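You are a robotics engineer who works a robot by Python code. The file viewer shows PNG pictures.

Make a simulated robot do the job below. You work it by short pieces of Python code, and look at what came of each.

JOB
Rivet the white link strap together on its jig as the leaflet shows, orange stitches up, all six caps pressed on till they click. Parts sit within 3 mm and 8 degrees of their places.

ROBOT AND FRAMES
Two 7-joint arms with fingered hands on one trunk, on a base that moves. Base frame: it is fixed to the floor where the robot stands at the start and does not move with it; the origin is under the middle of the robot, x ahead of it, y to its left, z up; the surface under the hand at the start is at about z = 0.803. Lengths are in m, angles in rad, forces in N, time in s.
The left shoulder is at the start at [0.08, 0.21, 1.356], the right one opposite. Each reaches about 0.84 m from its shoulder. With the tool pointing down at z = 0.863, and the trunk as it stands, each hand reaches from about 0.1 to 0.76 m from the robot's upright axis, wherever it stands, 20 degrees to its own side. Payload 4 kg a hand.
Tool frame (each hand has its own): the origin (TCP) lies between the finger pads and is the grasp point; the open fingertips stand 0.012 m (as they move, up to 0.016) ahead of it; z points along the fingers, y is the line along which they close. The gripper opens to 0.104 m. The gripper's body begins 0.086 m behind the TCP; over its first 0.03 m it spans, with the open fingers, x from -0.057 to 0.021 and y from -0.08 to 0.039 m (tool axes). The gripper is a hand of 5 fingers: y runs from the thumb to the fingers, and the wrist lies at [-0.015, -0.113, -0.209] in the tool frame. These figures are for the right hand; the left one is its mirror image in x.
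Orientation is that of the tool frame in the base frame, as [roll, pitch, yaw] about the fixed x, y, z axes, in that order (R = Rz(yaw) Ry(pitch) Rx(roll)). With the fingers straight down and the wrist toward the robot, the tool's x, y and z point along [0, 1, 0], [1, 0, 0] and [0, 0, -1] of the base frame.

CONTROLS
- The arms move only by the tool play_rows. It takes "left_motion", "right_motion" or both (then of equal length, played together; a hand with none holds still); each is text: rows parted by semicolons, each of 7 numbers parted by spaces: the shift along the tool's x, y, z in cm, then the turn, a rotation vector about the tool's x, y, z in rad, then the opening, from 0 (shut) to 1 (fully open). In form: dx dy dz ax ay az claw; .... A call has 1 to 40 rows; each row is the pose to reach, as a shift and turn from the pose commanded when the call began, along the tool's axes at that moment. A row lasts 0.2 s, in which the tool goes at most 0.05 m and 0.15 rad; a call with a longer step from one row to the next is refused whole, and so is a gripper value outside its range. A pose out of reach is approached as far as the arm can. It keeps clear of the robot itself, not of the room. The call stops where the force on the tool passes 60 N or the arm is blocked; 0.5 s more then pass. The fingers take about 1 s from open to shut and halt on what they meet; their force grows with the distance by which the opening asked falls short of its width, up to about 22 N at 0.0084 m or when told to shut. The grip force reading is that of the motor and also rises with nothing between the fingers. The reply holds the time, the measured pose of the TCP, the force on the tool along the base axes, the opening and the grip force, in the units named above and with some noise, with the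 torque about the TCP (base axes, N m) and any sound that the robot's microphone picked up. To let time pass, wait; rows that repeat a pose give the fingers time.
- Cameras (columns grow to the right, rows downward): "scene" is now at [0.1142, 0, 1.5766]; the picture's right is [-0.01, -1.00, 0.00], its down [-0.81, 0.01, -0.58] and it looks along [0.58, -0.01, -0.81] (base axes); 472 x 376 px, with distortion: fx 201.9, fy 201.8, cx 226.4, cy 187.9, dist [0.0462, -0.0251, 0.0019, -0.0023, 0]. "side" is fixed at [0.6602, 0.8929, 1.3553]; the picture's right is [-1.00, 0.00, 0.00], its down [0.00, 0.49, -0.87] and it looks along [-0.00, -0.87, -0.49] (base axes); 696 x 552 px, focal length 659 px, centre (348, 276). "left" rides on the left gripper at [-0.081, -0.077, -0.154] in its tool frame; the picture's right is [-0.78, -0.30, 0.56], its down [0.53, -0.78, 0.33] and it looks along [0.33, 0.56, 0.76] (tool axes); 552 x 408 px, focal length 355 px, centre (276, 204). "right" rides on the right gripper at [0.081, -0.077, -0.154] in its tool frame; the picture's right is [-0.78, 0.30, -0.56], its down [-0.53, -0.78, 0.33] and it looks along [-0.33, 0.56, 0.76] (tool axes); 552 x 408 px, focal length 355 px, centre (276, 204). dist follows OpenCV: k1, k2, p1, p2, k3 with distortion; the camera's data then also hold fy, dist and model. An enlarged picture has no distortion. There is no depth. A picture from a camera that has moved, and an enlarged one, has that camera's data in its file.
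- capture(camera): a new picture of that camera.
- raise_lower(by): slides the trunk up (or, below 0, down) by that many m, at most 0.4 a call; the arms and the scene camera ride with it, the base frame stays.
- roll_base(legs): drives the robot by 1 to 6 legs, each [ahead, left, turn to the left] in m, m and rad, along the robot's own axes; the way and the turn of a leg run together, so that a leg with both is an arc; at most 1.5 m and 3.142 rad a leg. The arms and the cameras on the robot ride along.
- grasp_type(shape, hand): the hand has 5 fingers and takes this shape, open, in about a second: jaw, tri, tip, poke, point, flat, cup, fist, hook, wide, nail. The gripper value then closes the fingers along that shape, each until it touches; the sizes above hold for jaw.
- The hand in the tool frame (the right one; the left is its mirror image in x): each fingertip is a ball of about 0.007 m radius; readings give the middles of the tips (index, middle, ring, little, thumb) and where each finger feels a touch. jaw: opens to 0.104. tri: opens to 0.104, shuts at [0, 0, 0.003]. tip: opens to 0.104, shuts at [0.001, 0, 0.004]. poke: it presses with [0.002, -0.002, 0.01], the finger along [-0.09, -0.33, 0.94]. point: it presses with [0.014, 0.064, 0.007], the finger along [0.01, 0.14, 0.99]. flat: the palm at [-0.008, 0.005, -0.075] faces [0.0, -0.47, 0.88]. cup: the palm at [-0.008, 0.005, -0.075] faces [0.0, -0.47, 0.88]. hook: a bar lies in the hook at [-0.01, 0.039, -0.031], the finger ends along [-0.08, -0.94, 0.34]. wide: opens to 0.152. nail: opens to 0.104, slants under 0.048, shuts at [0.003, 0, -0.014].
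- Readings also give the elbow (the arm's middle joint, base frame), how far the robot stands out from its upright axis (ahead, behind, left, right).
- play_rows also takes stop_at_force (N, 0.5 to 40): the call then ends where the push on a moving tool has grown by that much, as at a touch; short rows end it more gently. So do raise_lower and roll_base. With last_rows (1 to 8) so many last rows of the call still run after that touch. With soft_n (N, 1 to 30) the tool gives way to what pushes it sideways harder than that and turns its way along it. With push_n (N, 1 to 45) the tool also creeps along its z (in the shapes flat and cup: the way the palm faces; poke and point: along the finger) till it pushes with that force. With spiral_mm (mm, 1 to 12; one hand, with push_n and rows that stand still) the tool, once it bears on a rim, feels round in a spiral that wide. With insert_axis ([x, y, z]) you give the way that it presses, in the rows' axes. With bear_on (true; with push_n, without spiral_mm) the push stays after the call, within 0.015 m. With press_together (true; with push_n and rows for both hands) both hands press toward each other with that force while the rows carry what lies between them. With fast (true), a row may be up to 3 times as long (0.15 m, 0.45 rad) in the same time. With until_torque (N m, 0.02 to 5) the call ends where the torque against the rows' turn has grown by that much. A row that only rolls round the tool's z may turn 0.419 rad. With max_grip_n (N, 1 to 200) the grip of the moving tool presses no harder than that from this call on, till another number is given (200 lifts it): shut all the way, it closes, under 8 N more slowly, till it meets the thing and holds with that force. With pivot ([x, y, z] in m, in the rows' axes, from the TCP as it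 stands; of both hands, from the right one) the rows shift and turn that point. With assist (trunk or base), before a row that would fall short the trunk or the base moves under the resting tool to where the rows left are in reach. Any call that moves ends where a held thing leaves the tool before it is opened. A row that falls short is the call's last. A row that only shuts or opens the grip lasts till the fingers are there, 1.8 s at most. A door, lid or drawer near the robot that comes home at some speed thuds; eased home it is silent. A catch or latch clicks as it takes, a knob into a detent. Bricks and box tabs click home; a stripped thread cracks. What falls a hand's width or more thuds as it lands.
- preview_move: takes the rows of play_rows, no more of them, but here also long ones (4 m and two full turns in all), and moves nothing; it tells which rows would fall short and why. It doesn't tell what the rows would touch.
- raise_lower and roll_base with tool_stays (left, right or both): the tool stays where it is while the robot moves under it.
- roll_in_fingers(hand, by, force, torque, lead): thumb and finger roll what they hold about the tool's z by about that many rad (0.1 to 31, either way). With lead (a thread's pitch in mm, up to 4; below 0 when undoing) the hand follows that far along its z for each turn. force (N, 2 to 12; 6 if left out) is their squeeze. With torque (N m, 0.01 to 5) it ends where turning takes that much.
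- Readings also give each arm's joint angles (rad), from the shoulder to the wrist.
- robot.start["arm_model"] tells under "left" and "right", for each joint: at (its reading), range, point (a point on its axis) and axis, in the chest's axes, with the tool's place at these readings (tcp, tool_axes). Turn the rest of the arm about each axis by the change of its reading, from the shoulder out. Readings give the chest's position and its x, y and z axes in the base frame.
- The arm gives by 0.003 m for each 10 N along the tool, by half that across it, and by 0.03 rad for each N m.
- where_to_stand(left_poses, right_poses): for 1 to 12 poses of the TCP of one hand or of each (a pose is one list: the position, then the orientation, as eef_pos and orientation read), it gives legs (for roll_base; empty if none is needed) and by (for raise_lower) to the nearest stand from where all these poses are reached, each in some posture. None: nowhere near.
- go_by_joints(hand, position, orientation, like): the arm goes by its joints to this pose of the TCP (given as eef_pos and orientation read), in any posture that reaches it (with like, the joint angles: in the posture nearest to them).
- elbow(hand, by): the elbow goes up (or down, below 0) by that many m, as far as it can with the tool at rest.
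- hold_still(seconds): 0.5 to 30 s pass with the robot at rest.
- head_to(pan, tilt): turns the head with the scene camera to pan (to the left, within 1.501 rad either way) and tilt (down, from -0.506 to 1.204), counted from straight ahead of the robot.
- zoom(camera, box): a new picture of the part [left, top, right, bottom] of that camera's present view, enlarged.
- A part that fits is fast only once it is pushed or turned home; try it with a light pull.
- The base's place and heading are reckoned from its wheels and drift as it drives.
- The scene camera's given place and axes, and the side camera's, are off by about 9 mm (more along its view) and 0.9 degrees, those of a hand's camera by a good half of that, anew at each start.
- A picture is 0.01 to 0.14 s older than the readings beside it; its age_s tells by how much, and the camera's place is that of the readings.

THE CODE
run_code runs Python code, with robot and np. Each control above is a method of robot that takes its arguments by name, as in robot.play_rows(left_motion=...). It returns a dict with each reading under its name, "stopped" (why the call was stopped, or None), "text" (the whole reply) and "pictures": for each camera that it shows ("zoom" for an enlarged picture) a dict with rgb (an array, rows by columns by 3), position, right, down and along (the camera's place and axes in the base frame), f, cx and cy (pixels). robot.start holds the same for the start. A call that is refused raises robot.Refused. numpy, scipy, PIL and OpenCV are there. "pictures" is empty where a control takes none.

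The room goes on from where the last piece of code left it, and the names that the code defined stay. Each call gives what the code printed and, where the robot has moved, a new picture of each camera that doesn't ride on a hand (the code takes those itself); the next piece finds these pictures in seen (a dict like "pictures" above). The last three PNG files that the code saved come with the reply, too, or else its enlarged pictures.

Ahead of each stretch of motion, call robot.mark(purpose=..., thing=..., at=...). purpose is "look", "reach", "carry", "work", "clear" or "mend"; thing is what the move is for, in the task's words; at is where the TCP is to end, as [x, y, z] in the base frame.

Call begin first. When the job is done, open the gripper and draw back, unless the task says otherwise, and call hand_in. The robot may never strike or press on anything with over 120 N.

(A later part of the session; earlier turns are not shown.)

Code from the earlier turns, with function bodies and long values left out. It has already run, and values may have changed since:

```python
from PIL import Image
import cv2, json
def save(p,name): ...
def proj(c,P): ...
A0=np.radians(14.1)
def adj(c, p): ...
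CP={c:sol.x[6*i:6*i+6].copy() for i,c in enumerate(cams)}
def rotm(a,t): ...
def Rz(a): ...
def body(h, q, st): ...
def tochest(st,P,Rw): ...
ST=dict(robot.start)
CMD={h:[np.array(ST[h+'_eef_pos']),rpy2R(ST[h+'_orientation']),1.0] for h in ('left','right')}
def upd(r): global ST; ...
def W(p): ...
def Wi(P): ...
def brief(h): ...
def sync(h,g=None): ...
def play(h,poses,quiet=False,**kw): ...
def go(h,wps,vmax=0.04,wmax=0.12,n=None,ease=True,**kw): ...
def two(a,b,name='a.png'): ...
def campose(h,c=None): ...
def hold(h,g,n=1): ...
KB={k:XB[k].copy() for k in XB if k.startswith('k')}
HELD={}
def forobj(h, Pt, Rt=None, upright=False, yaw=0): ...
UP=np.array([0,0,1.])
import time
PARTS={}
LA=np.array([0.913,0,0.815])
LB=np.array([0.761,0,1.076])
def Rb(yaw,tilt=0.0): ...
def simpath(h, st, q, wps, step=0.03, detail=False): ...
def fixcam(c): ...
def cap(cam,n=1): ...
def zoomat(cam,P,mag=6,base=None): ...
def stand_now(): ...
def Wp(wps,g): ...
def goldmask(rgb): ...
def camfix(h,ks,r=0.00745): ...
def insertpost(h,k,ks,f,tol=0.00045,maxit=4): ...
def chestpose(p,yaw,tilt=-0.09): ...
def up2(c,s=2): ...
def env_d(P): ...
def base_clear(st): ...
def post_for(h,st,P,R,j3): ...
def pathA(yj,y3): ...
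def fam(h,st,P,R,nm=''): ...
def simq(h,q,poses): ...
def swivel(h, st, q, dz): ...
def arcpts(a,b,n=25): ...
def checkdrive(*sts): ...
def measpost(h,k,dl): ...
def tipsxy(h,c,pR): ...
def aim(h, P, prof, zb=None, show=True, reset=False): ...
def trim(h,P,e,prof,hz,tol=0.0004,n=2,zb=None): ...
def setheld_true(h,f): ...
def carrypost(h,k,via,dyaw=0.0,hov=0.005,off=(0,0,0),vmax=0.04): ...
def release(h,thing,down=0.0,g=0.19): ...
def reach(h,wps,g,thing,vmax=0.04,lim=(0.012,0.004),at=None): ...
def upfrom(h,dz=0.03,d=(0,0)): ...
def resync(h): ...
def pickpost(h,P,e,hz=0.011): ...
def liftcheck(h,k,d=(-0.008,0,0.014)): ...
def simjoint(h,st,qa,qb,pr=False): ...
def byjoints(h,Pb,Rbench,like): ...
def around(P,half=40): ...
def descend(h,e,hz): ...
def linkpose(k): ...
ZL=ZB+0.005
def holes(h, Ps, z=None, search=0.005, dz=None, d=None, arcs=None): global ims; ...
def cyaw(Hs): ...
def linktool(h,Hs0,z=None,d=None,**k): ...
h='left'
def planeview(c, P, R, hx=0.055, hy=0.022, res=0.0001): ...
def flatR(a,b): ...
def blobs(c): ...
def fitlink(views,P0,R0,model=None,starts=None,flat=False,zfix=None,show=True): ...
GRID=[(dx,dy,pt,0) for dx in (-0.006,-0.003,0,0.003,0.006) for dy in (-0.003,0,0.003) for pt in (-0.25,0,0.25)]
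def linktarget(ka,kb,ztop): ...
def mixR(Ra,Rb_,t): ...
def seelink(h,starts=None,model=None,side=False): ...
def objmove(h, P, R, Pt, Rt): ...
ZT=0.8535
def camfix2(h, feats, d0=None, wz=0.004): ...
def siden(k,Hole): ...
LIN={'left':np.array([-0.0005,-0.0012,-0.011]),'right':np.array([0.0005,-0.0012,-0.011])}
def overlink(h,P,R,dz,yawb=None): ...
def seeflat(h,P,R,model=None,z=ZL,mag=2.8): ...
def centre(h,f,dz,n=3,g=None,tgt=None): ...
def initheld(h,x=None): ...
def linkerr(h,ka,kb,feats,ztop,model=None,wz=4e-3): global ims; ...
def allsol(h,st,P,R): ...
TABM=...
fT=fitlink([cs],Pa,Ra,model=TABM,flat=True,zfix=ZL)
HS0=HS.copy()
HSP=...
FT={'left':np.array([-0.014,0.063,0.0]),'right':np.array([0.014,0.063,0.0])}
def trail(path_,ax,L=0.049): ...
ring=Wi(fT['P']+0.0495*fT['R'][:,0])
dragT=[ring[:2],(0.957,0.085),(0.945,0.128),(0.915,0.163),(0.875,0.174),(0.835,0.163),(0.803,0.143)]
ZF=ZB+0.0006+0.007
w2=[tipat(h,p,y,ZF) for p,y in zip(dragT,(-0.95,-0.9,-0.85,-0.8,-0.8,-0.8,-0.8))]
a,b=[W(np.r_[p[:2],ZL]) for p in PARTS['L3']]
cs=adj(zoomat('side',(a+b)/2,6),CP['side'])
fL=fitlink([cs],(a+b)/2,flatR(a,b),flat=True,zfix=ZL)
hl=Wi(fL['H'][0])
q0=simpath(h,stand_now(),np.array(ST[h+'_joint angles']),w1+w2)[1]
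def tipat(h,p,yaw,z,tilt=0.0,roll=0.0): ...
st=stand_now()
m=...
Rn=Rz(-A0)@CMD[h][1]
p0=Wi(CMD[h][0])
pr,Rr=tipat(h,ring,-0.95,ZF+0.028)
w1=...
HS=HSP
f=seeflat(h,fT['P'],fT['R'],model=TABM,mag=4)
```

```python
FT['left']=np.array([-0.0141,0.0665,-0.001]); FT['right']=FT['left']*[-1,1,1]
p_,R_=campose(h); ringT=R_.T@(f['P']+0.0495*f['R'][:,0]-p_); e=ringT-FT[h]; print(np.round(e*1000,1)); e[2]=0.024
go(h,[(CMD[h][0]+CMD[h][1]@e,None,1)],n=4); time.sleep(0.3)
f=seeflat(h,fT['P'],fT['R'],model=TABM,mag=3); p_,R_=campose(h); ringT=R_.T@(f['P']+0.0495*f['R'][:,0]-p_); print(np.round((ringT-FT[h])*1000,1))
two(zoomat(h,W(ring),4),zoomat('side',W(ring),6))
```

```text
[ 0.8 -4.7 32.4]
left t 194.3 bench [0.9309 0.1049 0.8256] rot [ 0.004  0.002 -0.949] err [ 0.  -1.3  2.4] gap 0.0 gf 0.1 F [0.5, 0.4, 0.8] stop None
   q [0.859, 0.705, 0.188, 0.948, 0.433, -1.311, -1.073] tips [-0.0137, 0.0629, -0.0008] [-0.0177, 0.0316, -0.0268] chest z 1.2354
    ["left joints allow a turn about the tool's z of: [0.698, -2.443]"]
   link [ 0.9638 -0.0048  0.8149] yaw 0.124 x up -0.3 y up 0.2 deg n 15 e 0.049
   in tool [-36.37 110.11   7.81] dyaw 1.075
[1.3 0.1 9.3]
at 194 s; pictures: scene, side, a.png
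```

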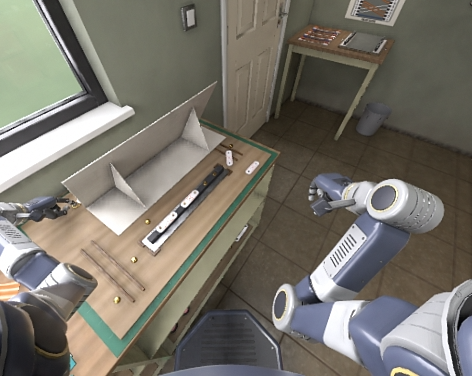

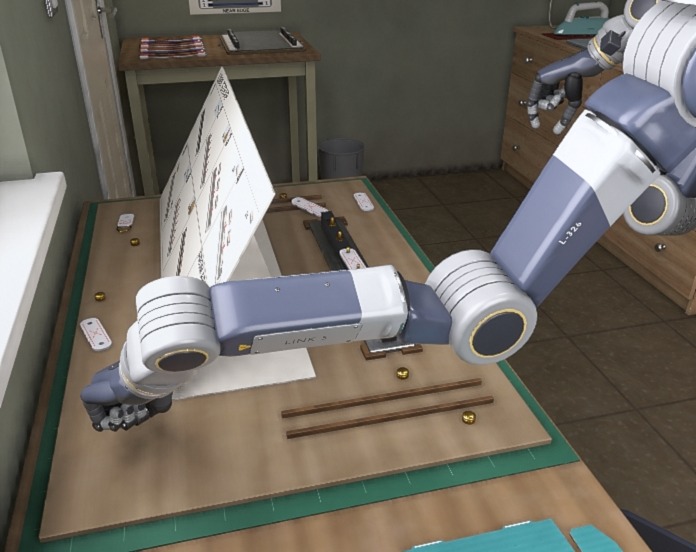

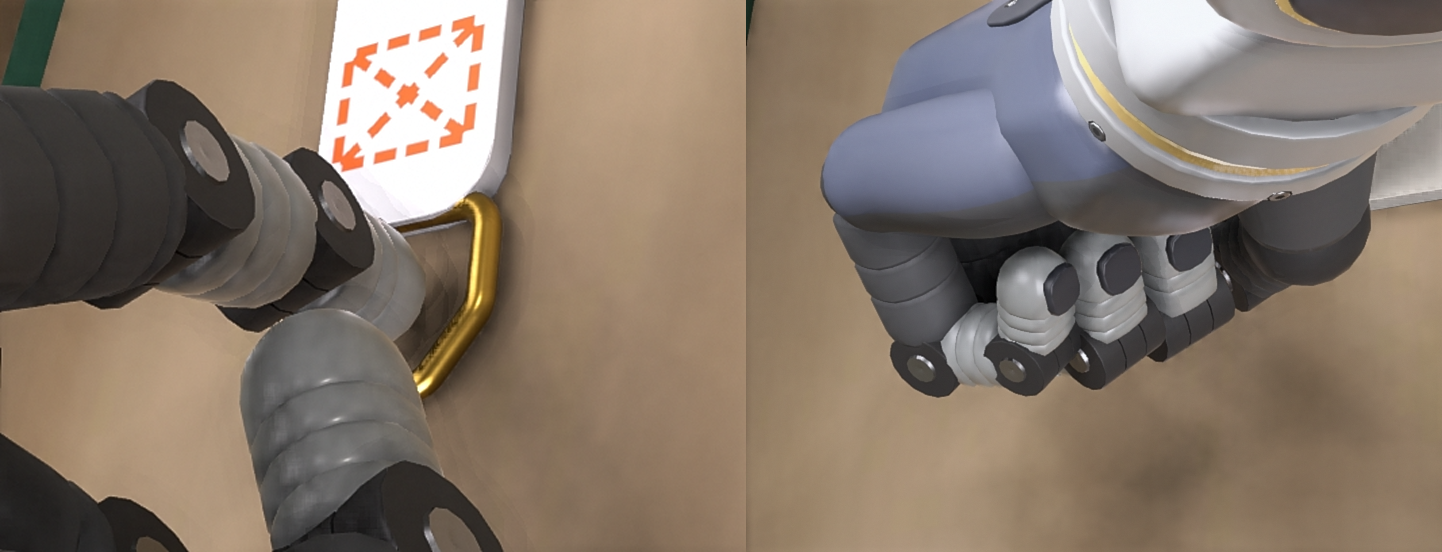

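```python
FT['left']=np.array([-0.014,0.063,0.0]); FT['right']=FT['left']*[-1,1,1]
e=ringT-FT[h]; e[2]=0.0; p0=CMD[h][0]+CMD[h][1]@e*0.85; R0_=CMD[h][1]
r=play(h,[(p0-UP*z,R0_,1) for z in (0.001,0.004,0.0065,0.0085)],stop_at_force=1.5); time.sleep(0.3)
f=seeflat(h,fT['P'],fT['R'],model=TABM,mag=3); p_,R_=campose(h); ringT=R_.T@(f['P']+0.0495*f['R'][:,0]-p_); print(np.round((ringT-FT[h])*1000,1))
save(zoomat(h,W(ring),4),'a.png')
```

```text
left t 195.9 bench [0.9338 0.1042 0.8184] rot [ 0.004  0.    -0.949] err [0. 0. 0.] gap 0.0 gf 0.1 F [-0.4, 0.2, 1.6] stop stopped in row 4 (left hand): the force on the tool changed by as much as was asked; the commanded pose now lies on the row's line, as far along as the tool got
   q [0.859, 0.71, 0.19, 0.915, 0.438, -1.283, -1.087] tips [-0.0137, 0.0629, -0.0008] [-0.0177, 0.0316, -0.0268] chest z 1.2354
    ['left_touch: [[-0.0137, 0.0632, 0.0062], -, -, -, -]', "left joints allow a turn about the tool's z of: [0.698, -2.443]", "stopped in row 4 (left hand): the force on the tool changed by as much as was asked; the commanded pose now lies on the row's line, as far along as the tool got"]
   link [ 0.965  -0.0041  0.816 ] yaw 0.126 x up 0.1 y up 0.2 deg n 15 e 0.054
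   in tool [-37.66 107.36   0.61] dyaw 1.076
[-0.2  0.8  0.7]
at 196 s; pictures: scene, side, a.png
```

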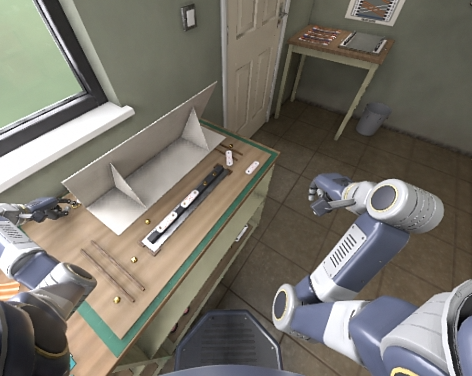

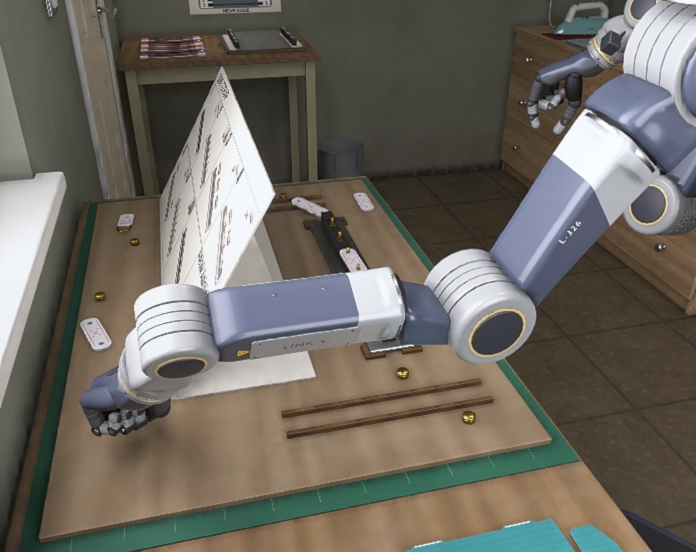

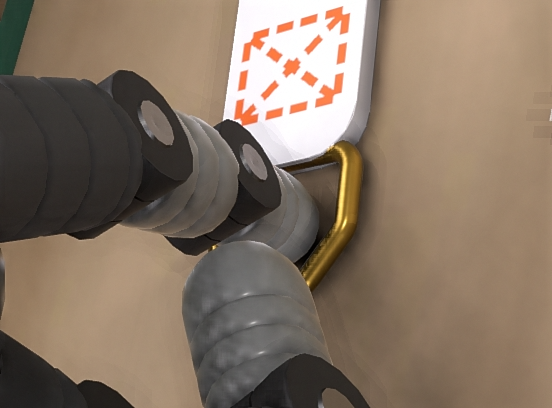

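```python
zf=Wi(CMD[h][0])[2]
w2=[tipat(h,p,y,zf) for p,y in zip(dragT[1:],(-0.9,-0.85,-0.8,-0.8,-0.8,-0.8))]
robot.mark(purpose='work',thing='D-ring tab',at=list(W(w2[-1][0])))
r=go(h,Wp(w2,1),vmax=0.016,push_n=1.5); time.sleep(0.3)
save(cap(h),'a.png')
```

```text
left t 200.6 bench [0.7674 0.1981 0.8173] rot [-0.001 -0.002 -0.795] err [0. 0. 0.] gap 0.0958 gf 0.0 F [0.4, 2.1, 1.2] stop None
   q [0.981, 0.154, 0.279, 1.665, 0.532, -1.506, -1.068] tips [-0.0147, 0.0611, 0.0001] [-0.0177, 0.0316, -0.0268] chest z 1.2352
    ['left_touch: [[-0.0167, 0.0621, 0.0062], -, -, -, -]', "left joints allow a turn about the tool's z of: [2.793, -4.189]"]
at 201 s; pictures: scene, side, a.png
```

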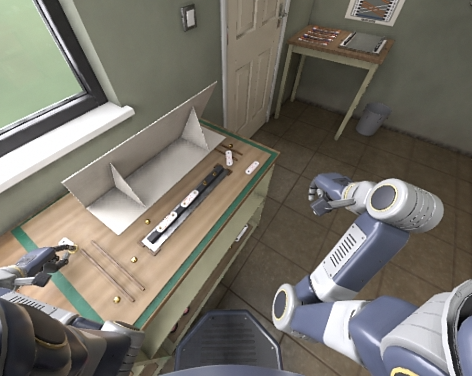

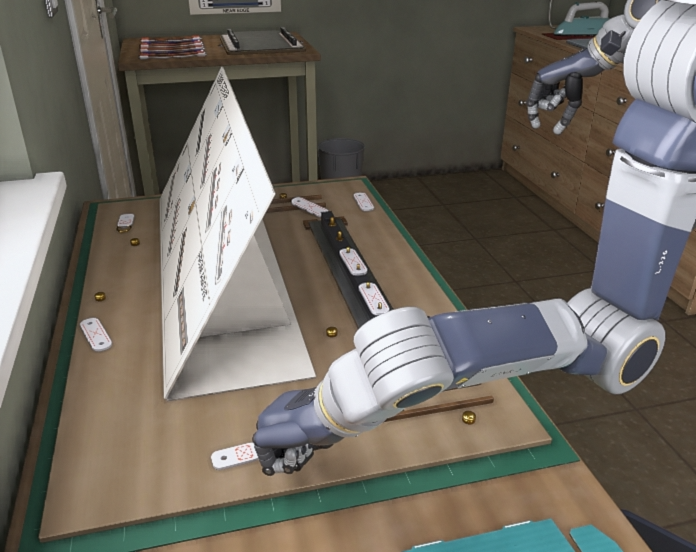

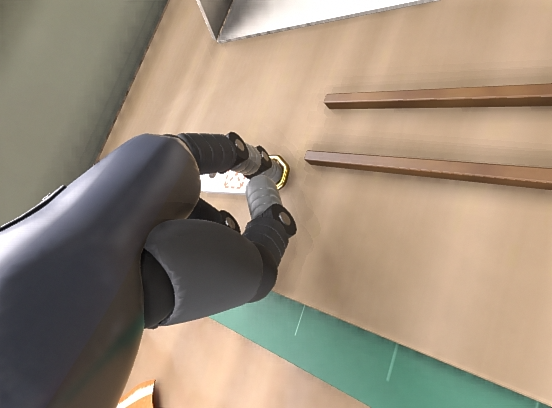

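```python
cs=adj(zoomat('side',W([0.84,0.15,ZL]),6),CP['side'])
fT=fitlink([cs],W([0.856,0.149,ZL]),flatR(W([0,0,0]),W([1,0.1,0])),model=TABM,flat=True,zfix=ZL,starts=[(dx,dy,0,yw) for dx in(-.004,0,.004) for dy in(-.004,0,.004) for yw in(-.15,0,.15)])
p0=Wi(CMD[h][0]); Rn=Rz(-A0)@CMD[h][1]
w3=[(p0+[0.002,0.001,0.018],Rn),tipat(h,(0.92,0.1),-0.95,ZF+0.024),tipat(h,(0.975,0.0),-1.0,ZF+0.022),tipat(h,hl+[-0.004,0.025,0],-1.0,ZF+0.018)]
reach(h,w3,1,'link',vmax=0.035,at=tipat(h,hl,-1.0,ZF+0.003)[0])
f=seeflat(h,fL['P'],fL['R'],mag=4); two(cap(h),f['ims'][0]); save(zoomat('side',W([0.85,0.03,0.98]),2.5),'b.png')
```

```text
link [0.8508 0.1485 0.8166] yaw 1.670 x up 0.0 y up 0.0 deg n 15 e 0.051
{'leaf': 0.014, 'sill': 0.026, 'wall': 0.05, 'guss': 0.095, 'jm': 0.409, 'err': 0.0, 'table': 0.031}
left t 204.0 bench [ 0.9709 -0.0271  0.8374] rot [ 0.001  0.008 -1.   ] err [0.6 0.2 0.2] gap 0.0958 gf 0.0 F [1.0, -1.5, -0.3] stop None
   q [0.67, 0.974, 0.134, 0.529, 0.398, -1.077, -0.941] tips [-0.0138, 0.0619, -0.0001] [-0.0177, 0.0316, -0.0268] chest z 1.235
    ["left joints allow a turn about the tool's z of: [0.175, -1.745]"]
   link [ 1.0065 -0.1396  0.8147] yaw 0.333 x up -0.0 y up 0.1 deg n 26 e 0.038
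   in tool [-30.54 113.77  20.14] dyaw 1.333
at 204 s; pictures: scene, side, a.png, b.png
```

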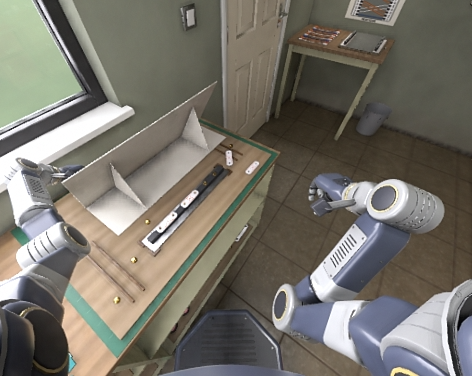

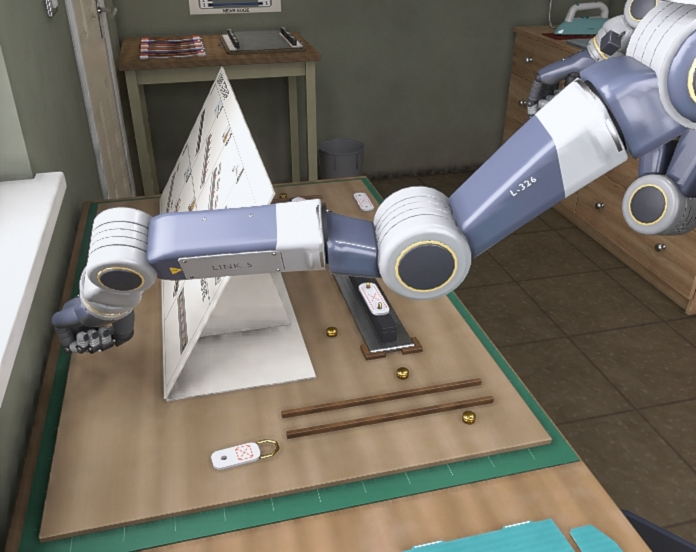

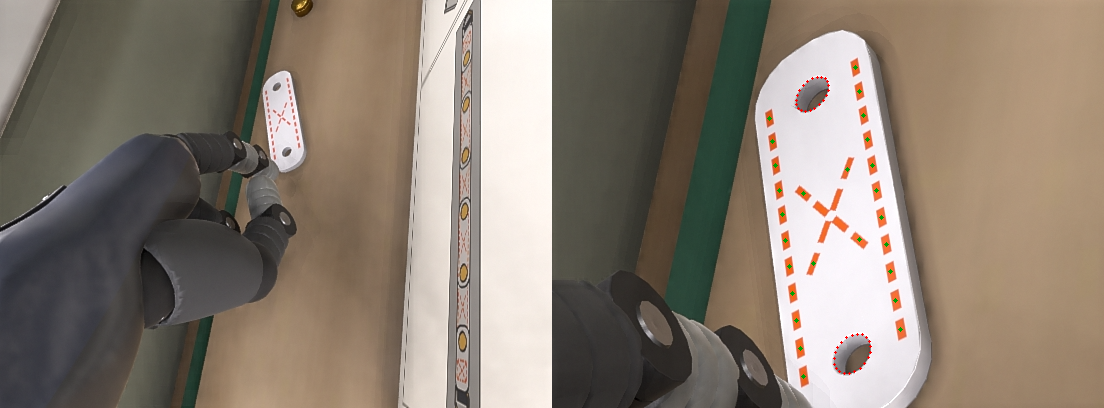

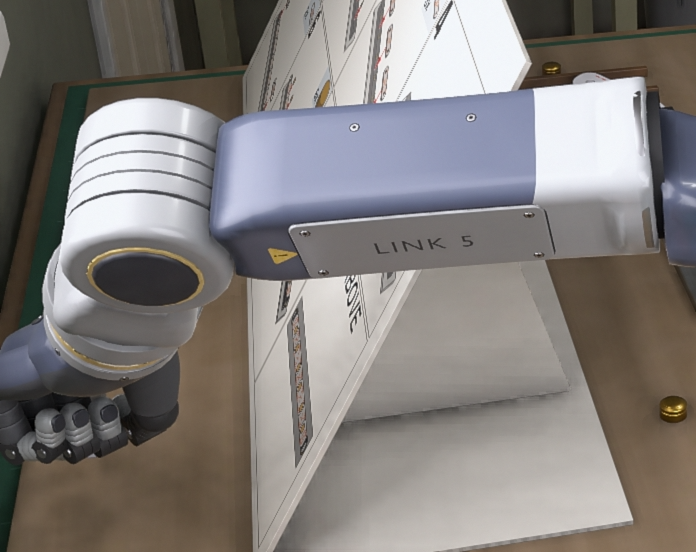

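```python
z=around(W([0.8,0.06,1.04]),45); z=adj(fixcam(z),CP['scene']); im=z['rgb'].copy()
S=body(h,np.array(ST[h+'_joint angles']),stand_now())[2]
for s in S[len(HS):len(HS)+12]:
    q=proj(z,W(s[:3])); cv2.circle(im,(int(q[0]),int(q[1])),int(s[3]*z['f']/((W(s[:3])-z['position'])@z['along'])),(0,255,0),1)
for t in np.linspace(0,1,20):
    q=proj(z,W(np.r_[LA[0]+(LB[0]-LA[0])*t,0.033,LA[2]+(LB[2]-LA[2])*t])); cv2.circle(im,(int(q[0]),int(q[1])),1,(255,0,0),-1)
Image.fromarray(cv2.resize(im,None,fx=2,fy=2,interpolation=cv2.INTER_CUBIC)).save('a.png'); print(np.round(env_d(S[:,:3])['leaf']-S[:,3],3))
```

```text
[0.089 0.082 0.076 0.072 0.068 0.065 0.08  0.018 0.07  0.057 0.056 0.095
 0.088 0.081 0.075 0.127 0.112 0.089 0.126 0.103 0.081 0.062 0.046 0.035
 0.03  0.032 0.04  0.054 0.071 0.09  0.379 0.322 0.266 0.212 0.162 0.118
 0.1  ]
at 204 s; pictures: a.png
```

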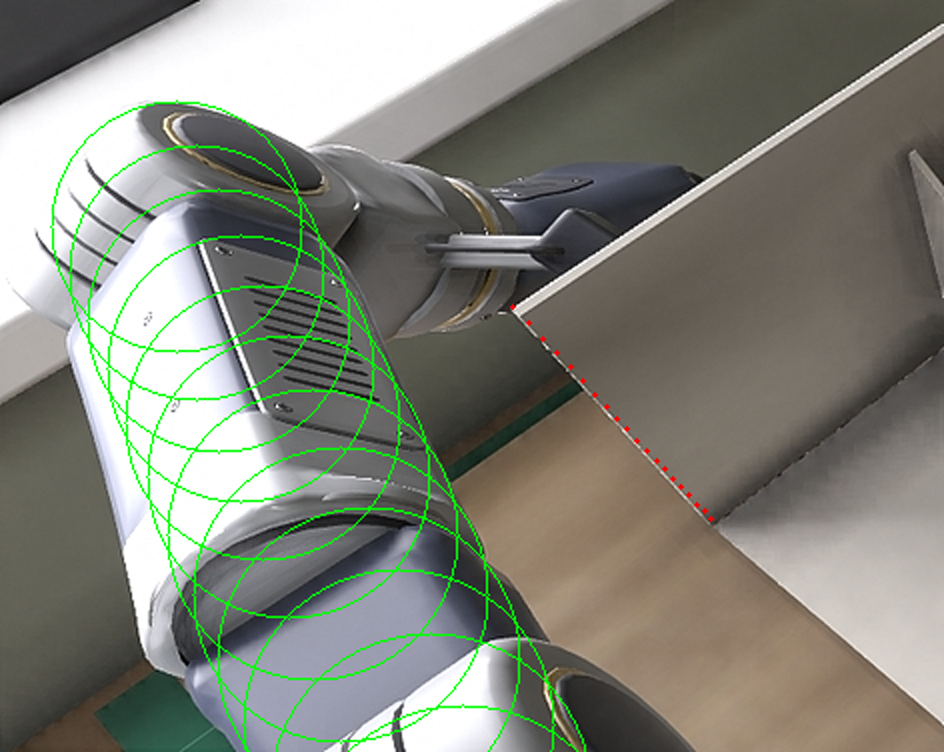

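```python
p_,R_=campose(h); e=R_.T@(f['H'][0]-p_)-FT[h]; print(np.round(e*1000,1)); dz=e[2]-0.0062; e[2]=dz-0.004
go(h,[(CMD[h][0]+CMD[h][1]@e,None,1)],n=4); time.sleep(0.3)
f=seeflat(h,fL['P'],fL['R'],mag=4); p_,R_=campose(h); e=R_.T@(f['H'][0]-p_)-FT[h]; print(np.round(e*1000,1))
two(f['ims'][0],fixcam(around(W([0.8,0.06,1.04]),45)))
```

```text
[-9.5 21.6 20.3]
left t 205.3 bench [ 0.9763 -0.052   0.8273] rot [-0.002  0.008 -1.   ] err [ 2.6 -0.9  0.2] gap 0.0958 gf 0.0 F [0.1, 0.9, -0.9] stop None
   q [0.639, 1.035, 0.133, 0.386, 0.398, -0.983, -0.941] tips [-0.0138, 0.0619, -0.0001] [-0.0177, 0.0316, -0.0268] chest z 1.235
    ["left joints allow a turn about the tool's z of: [0.175, -1.571]"]
   link [ 1.0066 -0.1398  0.8153] yaw 0.333 x up -0.1 y up -0.0 deg n 21 e 0.056
   in tool [-20.73  91.87  10.8 ] dyaw 1.332
[ 0.4 -0.3 11. ]
at 205 s; pictures: scene, side, a.png
```

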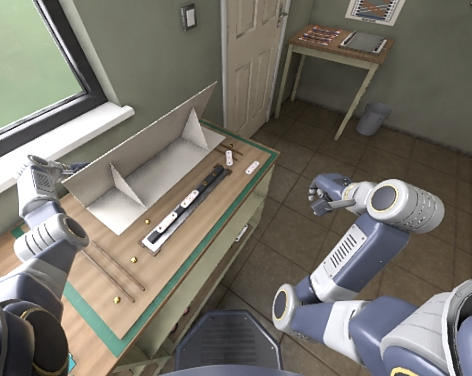

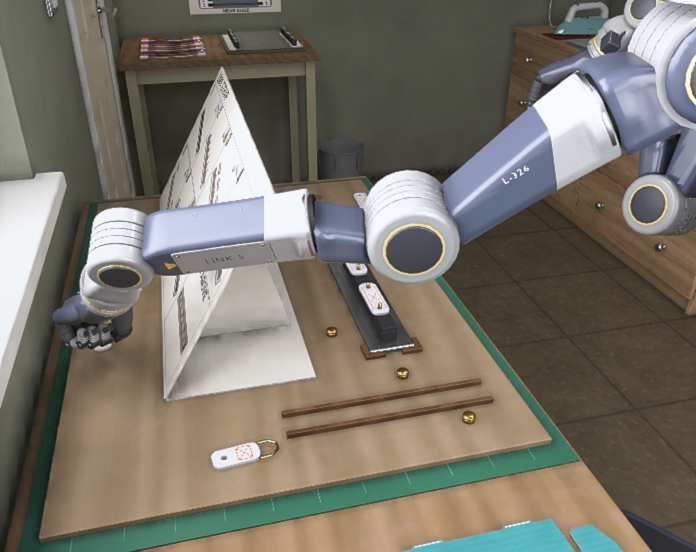

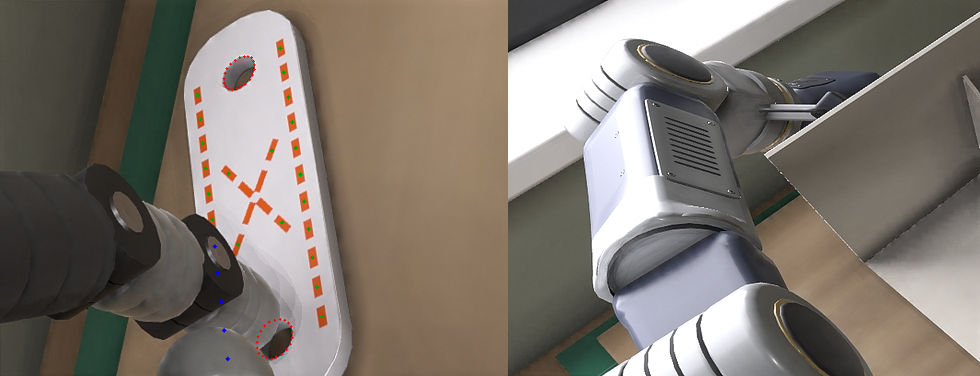

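```python
p0=CMD[h][0].copy(); R0_=CMD[h][1]
r=play(h,[(p0-UP*z,R0_,1) for z in (0.002,0.004,0.006)],stop_at_force=1.5)
if not r['stopped']: sync(h)
zf=Wi(CMD[h][0])[2]
w4=[tipat(h,p,y,zf) for p,y in (((0.989,-0.06),-1.0),((0.98,0.02),-1.0),((0.968,0.1),-1.02),((0.957,0.168),-1.05))]
m,q=simpath(h,stand_now(),np.array(ST[h+'_joint angles']),w4); print(m); assert m['leaf']>0.008 and m['err']<0.002
robot.mark(purpose='work',thing='link',at=list(W(w4[-1][0])))
r=go(h,Wp(w4,1),vmax=0.017,push_n=2); time.sleep(0.3)
save(cap(h),'a.png')
```

```text
left t 206.7 bench [ 0.9747 -0.0519  0.8211] rot [-0.003  0.003 -1.   ] err [0. 0. 0.] gap 0.0001 gf 0.2 F [-1.0, -0.3, 1.8] stop stopped in row 3 (left hand): the force on the tool changed by as much as was asked; the commanded pose now lies on the row's line, as far along as the tool got
   q [0.641, 1.044, 0.138, 0.349, 0.405, -0.956, -0.958] tips [-0.0138, 0.0619, -0.0001] [-0.0177, 0.0316, -0.0268] chest z 1.2351
    ['left_touch: [[-0.0136, 0.0641, 0.0055], -, -, -, -]', "left joints allow a turn about the tool's z of: [0.175, -1.571]", "stopped in row 3 (left hand): the force on the tool changed by as much as was asked; the commanded pose now lies on the row's line, as far along as the tool got"]
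{'leaf': 0.005, 'sill': 0.03, 'wall': 0.045, 'guss': 0.085, 'jm': 0.249, 'err': 0.0, 'table': 0.109}
Traceback (most recent call last):
  File "code136", line 6, in <module>
    m,q=simpath(h,stand_now(),np.array(ST[h+'_joint angles']),w4); print(m); assert m['leaf']>0.008 and m['err']<0.002
                                                                                    ^^^^^^^^^^^^^^^^^^^^^^^^^^^^^^^^^^
AssertionError
at 207 s; pictures: scene, side
```

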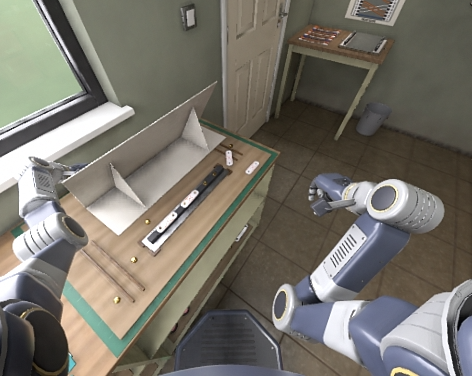

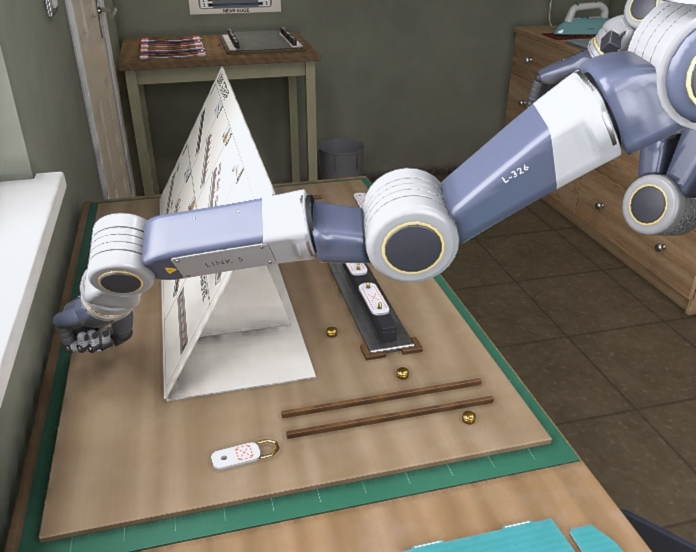

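```python
w4=[tipat(h,p,y,zf) for p,y in (((0.997,-0.06),-1.04),((0.992,0.0),-1.06),((0.975,0.09),-1.08),((0.957,0.168),-1.08))]
m,q=simpath(h,stand_now(),np.array(ST[h+'_joint angles']),w4); print(m); assert m['leaf']>0.008 and m['err']<0.002 and m['sill']>0.01
robot.mark(purpose='work',thing='link',at=list(W(w4[-1][0])))
r=go(h,Wp(w4,1),vmax=0.017,push_n=2); time.sleep(0.3)
save(cap(h),'a.png')
```

```text
{'leaf': 0.014, 'sill': 0.028, 'wall': 0.043, 'guss': 0.085, 'jm': 0.249, 'err': 0.0, 'table': 0.121}
left t 211.8 bench [0.9403 0.2292 0.821 ] rot [-0.005 -0.011 -1.078] err [0. 0. 0.] gap 0.0961 gf 0.0 F [1.0, -0.4, 5.5] stop None
   q [1.141, 0.873, 0.204, 0.649, 0.501, -1.419, -1.473] tips [-0.0143, 0.0599, 0.0002] [-0.0177, 0.0316, -0.0268] chest z 1.235
    ['left_touch: [[-0.0183, 0.0644, 0.0061], -, -, -, -]', "left joints allow a turn about the tool's z of: [0.349, -2.793]"]
at 212 s; pictures: scene, side, a.png
```

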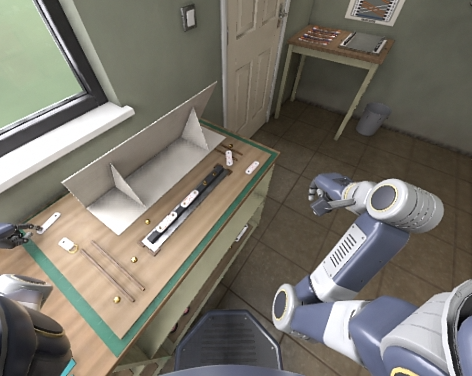

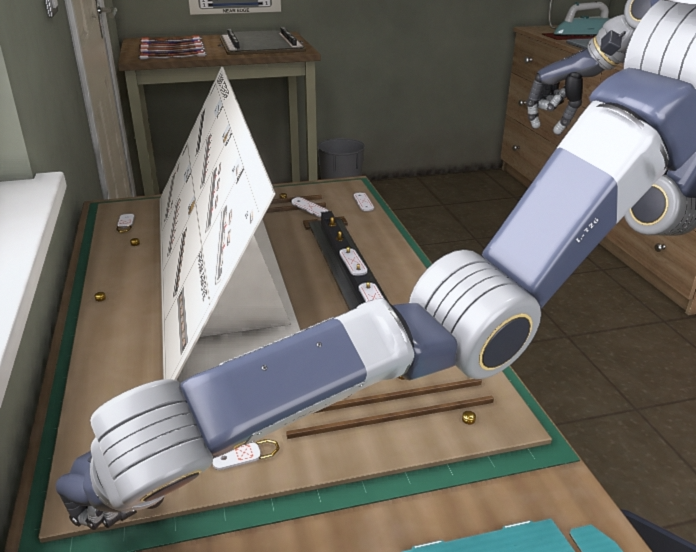

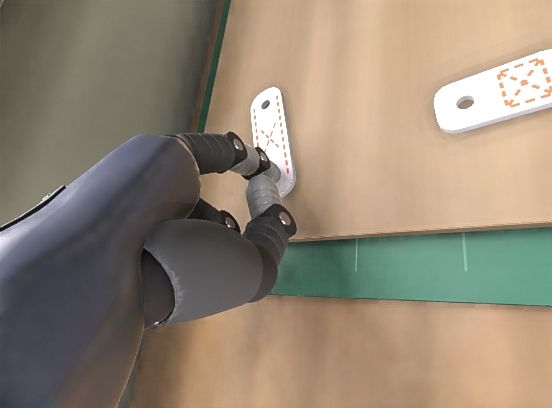

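```python
ax=np.array([-np.sin(0.28),np.cos(0.28),0]); Pg=W(np.array([0.957,0.168,ZL])-0.03*ax)
fL=seeflat(h,Pg,flatR(W(ax),W(np.zeros(3))),mag=4); save(fL['ims'][0] if 0 else dict(rgb=fL['ims'][0]),'a.png')
pL,RL=overlink(h,np.r_[fL['P'][:2],ZL],fL['R'],0.018,0.2); print(pL)
p0=Wi(CMD[h][0]); Rn=Rz(-A0)@CMD[h][1]; HS=HS0
w5=[(p0+[0,0,0.016],Rn),(pL+[-0.005,0.03,0.022],mixR(Rn,RL,0.6)),(pL+[0,0,0.018],RL)]
m,q=simpath(h,stand_now(),np.array(ST[h+'_joint angles']),w5+[(pL-[0,0,0.018],RL)],detail=True); print(m)
Rend=Rb(0)
w6=[(pL+[0,0,0.01],RL),((0.92,0.16,0.85),Rb(0)),((0.80,0.165,0.87),Rb(-0.2)),((0.66,0.08,0.885),Rb(-0.2)),((0.61,-0.1,0.88),Rend),((0.607,-0.29,0.875),Rend),((0.607,-0.331,0.857),Rend)]
print(simpath(h,stand_now(),q,w6,detail=True)[0])
```

```text
link [0.964  0.1401 0.8152] yaw 0.258 x up 0.0 y up -0.0 deg n 20 e 0.051
   in tool [-21.18  89.47   5.93] dyaw 1.336
[0.96499123 0.14091843 0.8236    ]
    [0.939 0.231 0.823] q [ 1.14  0.87  0.2   0.65  0.5  -1.42 -1.47] elbow [0.61 0.24 1.03] {'leaf': 0.162, 'sill': 0.057, 'wall': 0.079, 'guss': 0.306}
    [0.94  0.229 0.837] q [ 1.13  0.88  0.2   0.68  0.49 -1.45 -1.44] elbow [0.61 0.24 1.03] {'leaf': 0.163, 'sill': 0.048, 'wall': 0.078, 'guss': 0.304}
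    [0.96  0.171 0.846] q [ 0.84  0.65  0.23  1.1   0.11 -1.14 -0.42] elbow [0.56 0.18 0.99] {'leaf': 0.069, 'sill': 0.037, 'wall': 0.067, 'guss': 0.199}
    [0.965 0.141 0.842] q [ 0.64  0.66  0.24  1.07 -0.38 -1.11  0.38] elbow [0.56 0.15 0.99] {'leaf': 0.056, 'sill': 0.045, 'wall': 0.069, 'guss': 0.165}
    [0.965 0.141 0.806] q [ 0.65  0.64  0.24  0.98 -0.39 -1.01  0.42] elbow [0.55 0.15 0.98] {'leaf': 0.045, 'sill': 0.069, 'wall': 0.069, 'guss': 0.17}
{'leaf': 0.045, 'sill': 0.035, 'wall': 0.066, 'guss': 0.164, 'jm': 0.549, 'err': 0.0, 'table': 0.075}
    [0.965 0.141 0.806] q [ 0.65  0.64  0.24  0.98 -0.39 -1.01  0.42] elbow [0.55 0.15 0.98] {'leaf': 0.045, 'sill': 0.069, 'wall': 0.069, 'guss': 0.17}
    [0.965 0.141 0.834] q [ 0.64  0.66  0.24  1.05 -0.38 -1.09  0.39] elbow [0.56 0.15 0.99] {'leaf': 0.056, 'sill': 0.049, 'wall': 0.069, 'guss': 0.166}
    [0.92 0.16 0.85] q [ 0.7   0.5   0.25  1.34 -0.12 -1.18 -0.01] elbow [0.52 0.17 0.96] {'leaf': 0.031, 'sill': 0.082, 'wall': 0.114, 'guss': 0.158}
    [0.8   0.165 0.87 ] q [ 0.7   0.17  0.26  1.84  0.1  -1.37 -0.22] elbow [0.43 0.19 0.94] {'leaf': 0.07, 'sill': 0.19, 'wall': 0.23, 'guss': 0.18}
    [0.66  0.08  0.885] q [ 0.46 -0.22 -0.03  2.24 -0.19 -1.4   0.28] elbow [0.32 0.24 0.95] {'leaf': 0.111, 'sill': 0.328, 'wall': 0.37, 'guss': 0.16}
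    [ 0.61 -0.1   0.88] q [ 0.11  0.24 -0.48  1.81 -0.53 -1.8   1.12] elbow [0.44 0.17 0.94] {'leaf': 0.148, 'sill': 0.383, 'wall': 0.424, 'guss': 0.095}
    [ 0.607 -0.29   0.875] q [-0.22  0.82 -0.44  0.97 -0.32 -1.68  1.44] elbow [0.49 0.02 1.02] {'leaf': 0.153, 'sill': 0.387, 'wall': 0.427, 'guss': 0.175}
    [ 0.607 -0.331  0.857] q [-0.31  0.96 -0.43  0.65 -0.3  -1.53  1.52] elbow [ 0.48 -0.02  1.05] {'leaf': 0.162, 'sill': 0.389, 'wall': 0.427, 'guss': 0.172}
{'leaf': 0.028, 'sill': 0.049, 'wall': 0.069, 'guss': 0.094, 'jm': 0.188, 'err': 0.0, 'table': 0.031}
at 212 s; pictures: a.png
```

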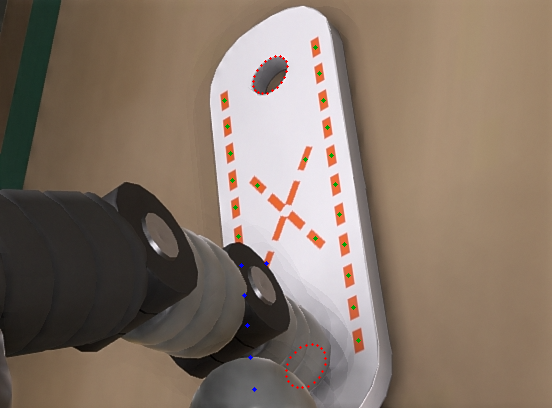

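```python
robot.mark(purpose='reach',thing='link',at=list(W(pL-[0,0,0.018])))
go(h,Wp([(p0+[0,-0.002,0.012],Rn),(p0+[0.003,-0.015,0.026],mixR(Rn,RL,0.1))],1),n=3)
r=upd(robot.grasp_type(shape='nail',hand=h)); CMD[h][2]=1.0; resync(h)
go(h,[(W(pL+[-0.005,0.025,0.018]),Rz(A0)@mixR(Rn,RL,0.7),0.5),(W(pL),Rz(A0)@RL,0.35)]); time.sleep(0.4)
f=seeflat(h,fL['P'],fL['R']); two(f['ims'][0],zoomat('side',f['P'],5))
```

```text
left t 213.0 bench [0.9435 0.2148 0.8429] rot [ 0.001  0.002 -0.947] err [ 0.   0.6 -4.1] gap 0.0961 gf 0.1 F [0.2, -0.5, 0.1] stop None
   q [1.082, 0.819, 0.209, 0.826, 0.461, -1.424, -1.267] tips [-0.0138, 0.0631, 0.0003] [-0.0177, 0.0316, -0.0268] chest z 1.2356
    ["left joints allow a turn about the tool's z of: [0.524, -2.793]"]
left t 217.2 bench [0.9661 0.1412 0.8234] rot [ 0.009 -0.001  0.256] err [ 1.   0.6 -0.2] gap 0.0384 gf 4.4 F [-1.1, 0.1, 0.0] stop None
   q [0.641, 0.646, 0.243, 1.045, -0.391, -1.072, 0.394] tips [-0.0019, 0.0244, -0.0137] [-0.0018, -0.0278, -0.0148] chest z 1.2356
    ["left joints allow a turn about the tool's z of: [1.571, -1.047]"]
   link [0.962  0.1438 0.8165] yaw 0.260 x up 0.1 y up 0.2 deg n 21 e 0.049
   in tool [ 4.11 -1.84  8.01] dyaw 0.004
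at 217 s; pictures: scene, side, a.png
```

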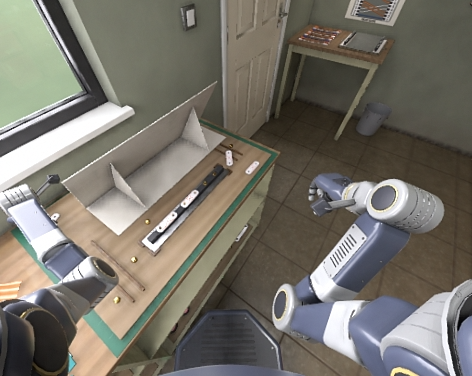

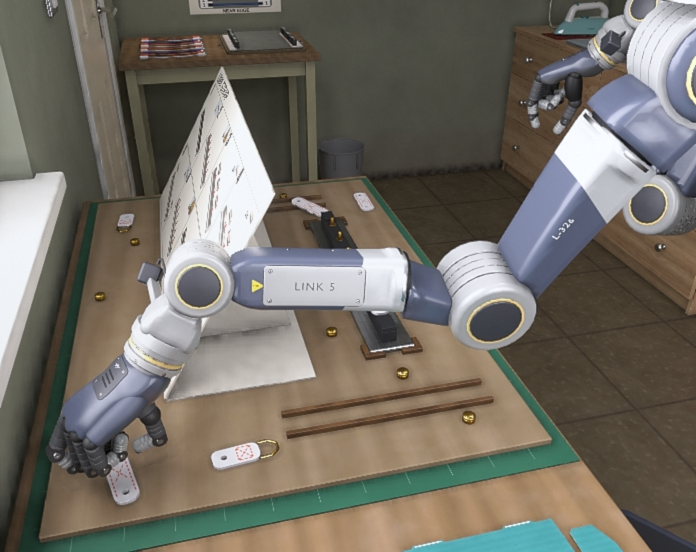

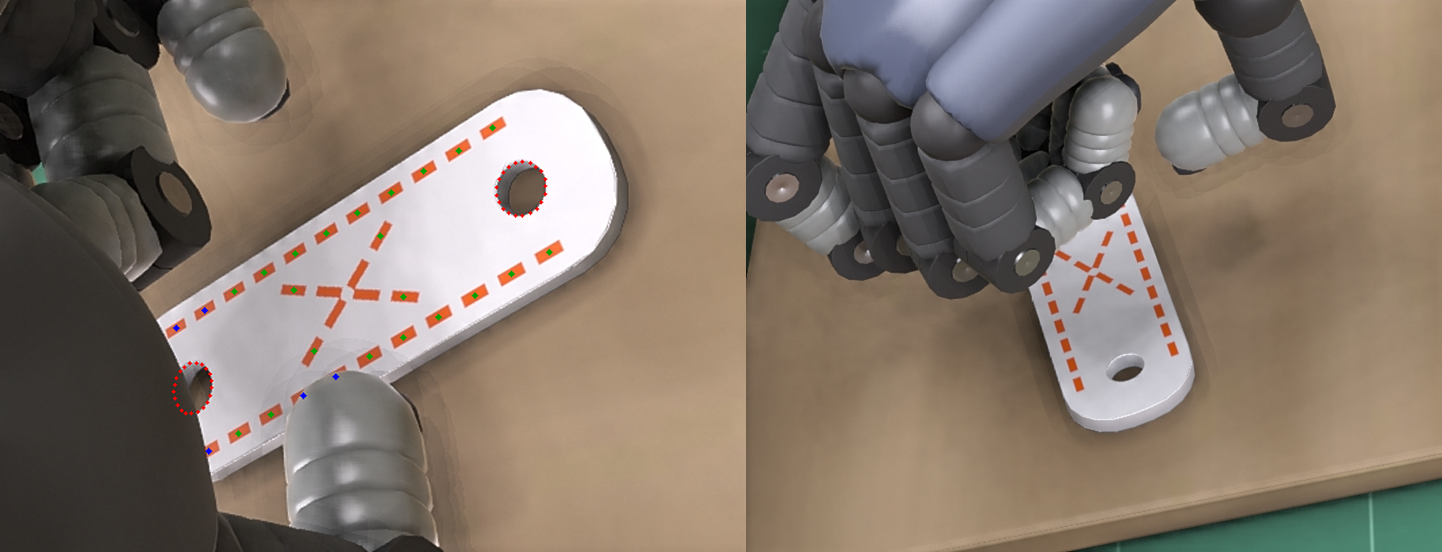

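```python
LIN['left']=np.array([0.0005,-0.0008,-0.011]); LIN['right']=LIN['left']*[-1,1,1]
def picknail(h,f,thing,at,model=None,tgt=None,lift=True):
    tgt=LIN[h] if tgt is None else tgt
    centre(h,f,f['T'][2]-tgt[2]-0.003,n=4,tgt=tgt)
    f=seeflat(h,f['P'],f['R'],model=model); e=(f['T']-tgt)*[1,1,0]; p0,R0_,g=CMD[h]
    if np.linalg.norm(e)<0.0006: e*=0
    dz=f['T'][2]-tgt[2]
    r=play(h,[(p0+R0_@(e*min(1,t)+[0,0,(dz-0.0003)*min(1,t)]),R0_,g) for t in (0.5,1,1,1)],push_n=3)
    if r[h+'_wrist_force'][2]<1.2: r=play(h,hold(h,g,3),push_n=3)
    r=play(h,hold(h,0.0,6),push_n=3,max_grip_n=5)
    p_,R_=campose(h); HELD[h]=(R_.T@(f['P']-p_),R_.T@f['R']); f=seelink(h,starts=GRID,model=model)
    return f
f=picknail(h,f,'link',None); two(f['ims'][0],zoomat('side',f['P'],5))
```

```text
left t 218.4 bench [0.9642 0.1444 0.8085] rot [0.011 0.001 0.254] err [1.  0.5 0.9] gap 0.0368 gf 0.0 F [-0.5, -0.1, 0.5] stop None
   q [0.649, 0.628, 0.246, 1.018, -0.389, -1.026, 0.398] tips [-0.0025, 0.0262, -0.0141] [-0.0002, -0.0261, -0.0146] chest z 1.2356
    ["left joints allow a turn about the tool's z of: [1.571, -1.047]"]
   link [0.9622 0.1451 0.816 ] yaw 0.261 x up -0.0 y up 0.1 deg n 20 e 0.049
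   in tool [ 0.1  -0.91 -8.08] dyaw 0.006
left t 219.4 bench [0.9651 0.1442 0.8058] rot [ 0.01  -0.007  0.255] err [0. 0. 0.] gap 0.0362 gf 0.0 F [0.5, 0.1, 4.5] stop None
   q [0.649, 0.627, 0.246, 1.005, -0.393, -1.009, 0.405] tips [-0.002, 0.0249, -0.0147] [-0.0013, -0.0253, -0.0149] chest z 1.2348
    ['left_touch: [[-0.0053, 0.0224, -0.0072], -, -, -, -]', "left joints allow a turn about the tool's z of: [1.571, -1.047]"]
left t 221.4 bench [0.9642 0.1444 0.8057] rot [ 0.012 -0.004  0.255] err [0. 0. 0.] gap 0.0208 gf 5.8 F [-0.6, -0.8, 2.9] stop None
   q [0.649, 0.627, 0.246, 1.009, -0.393, -1.016, 0.403] tips [-0.0028, 0.0163, -0.0132] [-0.0012, -0.0188, -0.0152] chest z 1.2348
    ['left_touch: [[-0.0007, 0.0124, -0.0084], -, -, -, [-0.0003, -0.0142, -0.0095]]', "left joints allow a turn about the tool's z of: [1.571, -1.047]"]
   link [0.9631 0.1441 0.8153] yaw 0.253 x up 0.2 y up 0.0 deg n 19 e 0.068
   in tool [  0.28  -1.01 -10.65]
at 221 s; pictures: scene, side, a.png
```

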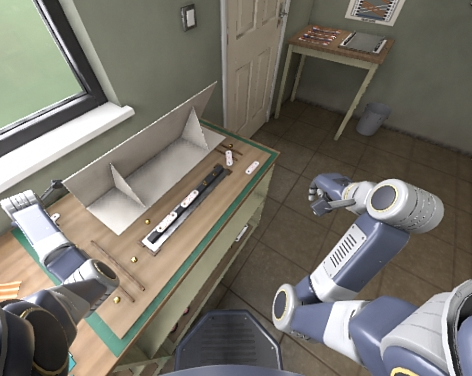

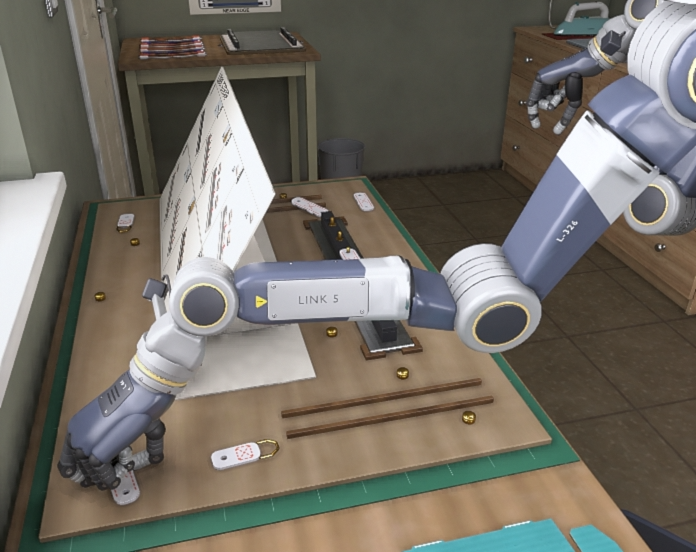

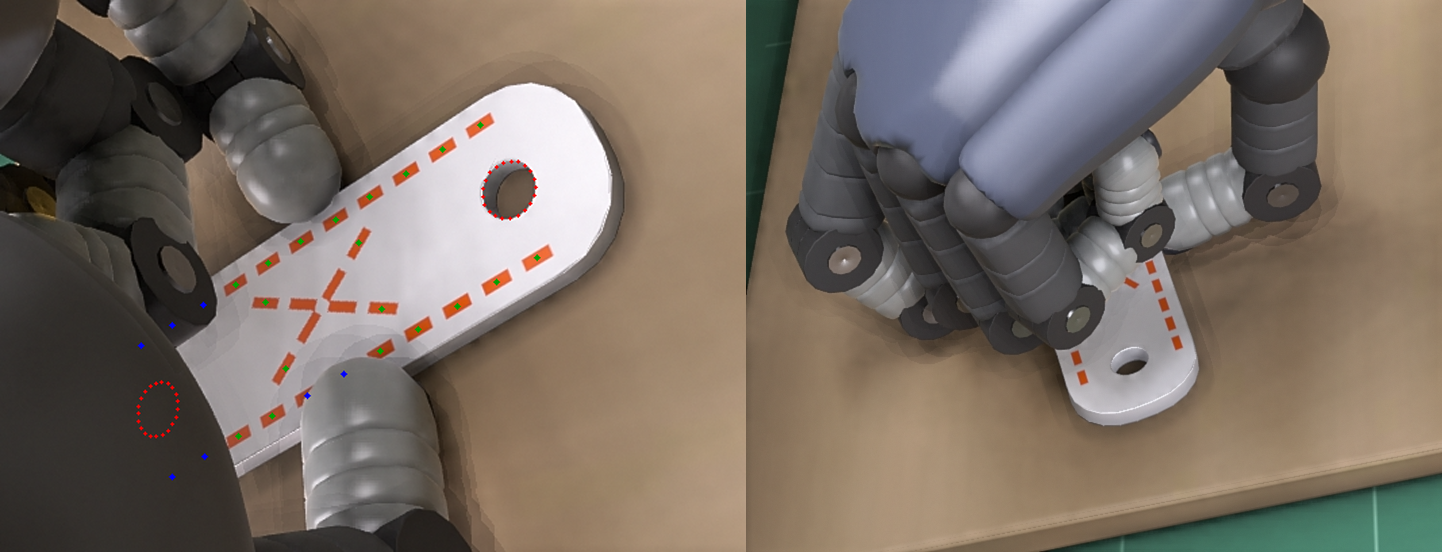

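```python
def liftpart(h,thing,at,model=None):
    robot.mark(purpose='carry',thing=thing,at=list(at)); p0,R0_,_=CMD[h]
    play(h,[(p0+UP*z,R0_,0) for z in (0.004,0.012,0.02,0.028)]); time.sleep(0.3)
    f=seelink(h,model=model,starts=[(0,0,pt_,0) for pt_ in(-0.4,-0.2,0,0.2,0.4)]); resync(h); return f
ka,kb='k5','k6'
f=liftpart(h,'link',(KB[ka]+KB[kb])/2)
assert f is not None and f['P'][2]>0.835 and abs(f['R'][2,0])<0.3
Pt,Rt=linktarget(ka,kb,ZT+0.005+0.011); pt,Rtt=forobj(h,Pt,Rt@rotm([0,1,0],0.04)); Rend=Rz(-A0)@Rtt; Rn=Rz(-A0)@CMD[h][1]
w6=[((0.92,0.165,0.85),Rb(0)),((0.80,0.168,0.868),Rb(-0.2)),((0.66,0.08,0.882),Rb(-0.25)),((0.61,-0.1,0.878),mixR(Rb(-0.1),Rend,0.8)),(Wi(pt)+[0,0.05,0.012],Rend),(Wi(pt)+[0.003,0,0],Rend)]
m=simpath(h,stand_now(),np.array(ST[h+'_joint angles']),w6)[0]; print(m); assert m['leaf']>0.015 and m['err']<0.002
go(h,Wp(w6,0),vmax=0.036); time.sleep(0.4)
f=seelink(h); two(cap(h),f['ims'][0])
```

```text
left t 222.6 bench [0.9647 0.145  0.8314] rot [0.013 0.002 0.255] err [ 0.4  0.8 -2.3] gap 0.0203 gf 4.8 F [-0.1, 0.7, 0.7] stop None
   q [0.646, 0.646, 0.248, 1.073, -0.382, -1.096, 0.372] tips [-0.0028, 0.0163, -0.0132] [-0.0028, -0.0192, -0.0152] chest z 1.2357
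    ['left_touch: [[0.0014, 0.0122, -0.0089], -, -, -, [0.0014, -0.014, -0.0081]]', "left joints allow a turn about the tool's z of: [1.571, -1.222]"]
   link [0.963  0.1443 0.8412] yaw 0.263 x up 7.4 y up -0.9 deg n 19 e 0.082
   in tool [ 0.14 -0.94 -9.81]
{'leaf': 0.032, 'sill': 0.049, 'wall': 0.07, 'guss': 0.094, 'jm': 0.327, 'err': 0.0, 'table': 0.032}
left t 228.9 bench [ 0.6092 -0.3321  0.8642] rot [-0.158  0.028 -0.032] err [-1.9  0.1  4.4] gap 0.0204 gf 5.1 F [-0.4, -0.1, -0.3] stop None
   q [-0.222, 0.82, -0.428, 0.923, -0.295, -1.482, 1.513] tips [-0.0028, 0.0163, -0.0132] [-0.0028, -0.0192, -0.0152] chest z 1.2358
    ['left_touch: [[0.0018, 0.0114, -0.0076], -, -, -, [0.0007, -0.0147, -0.0068]]', "left joints allow a turn about the tool's z of: [2.618, -0.698]"]
   link [ 0.6092 -0.3313  0.8723] yaw -0.026 x up 3.2 y up 0.8 deg n 19 e 0.084
   in tool [-0.19 -0.92 -9.45]
at 229 s; pictures: scene, side, a.png
```

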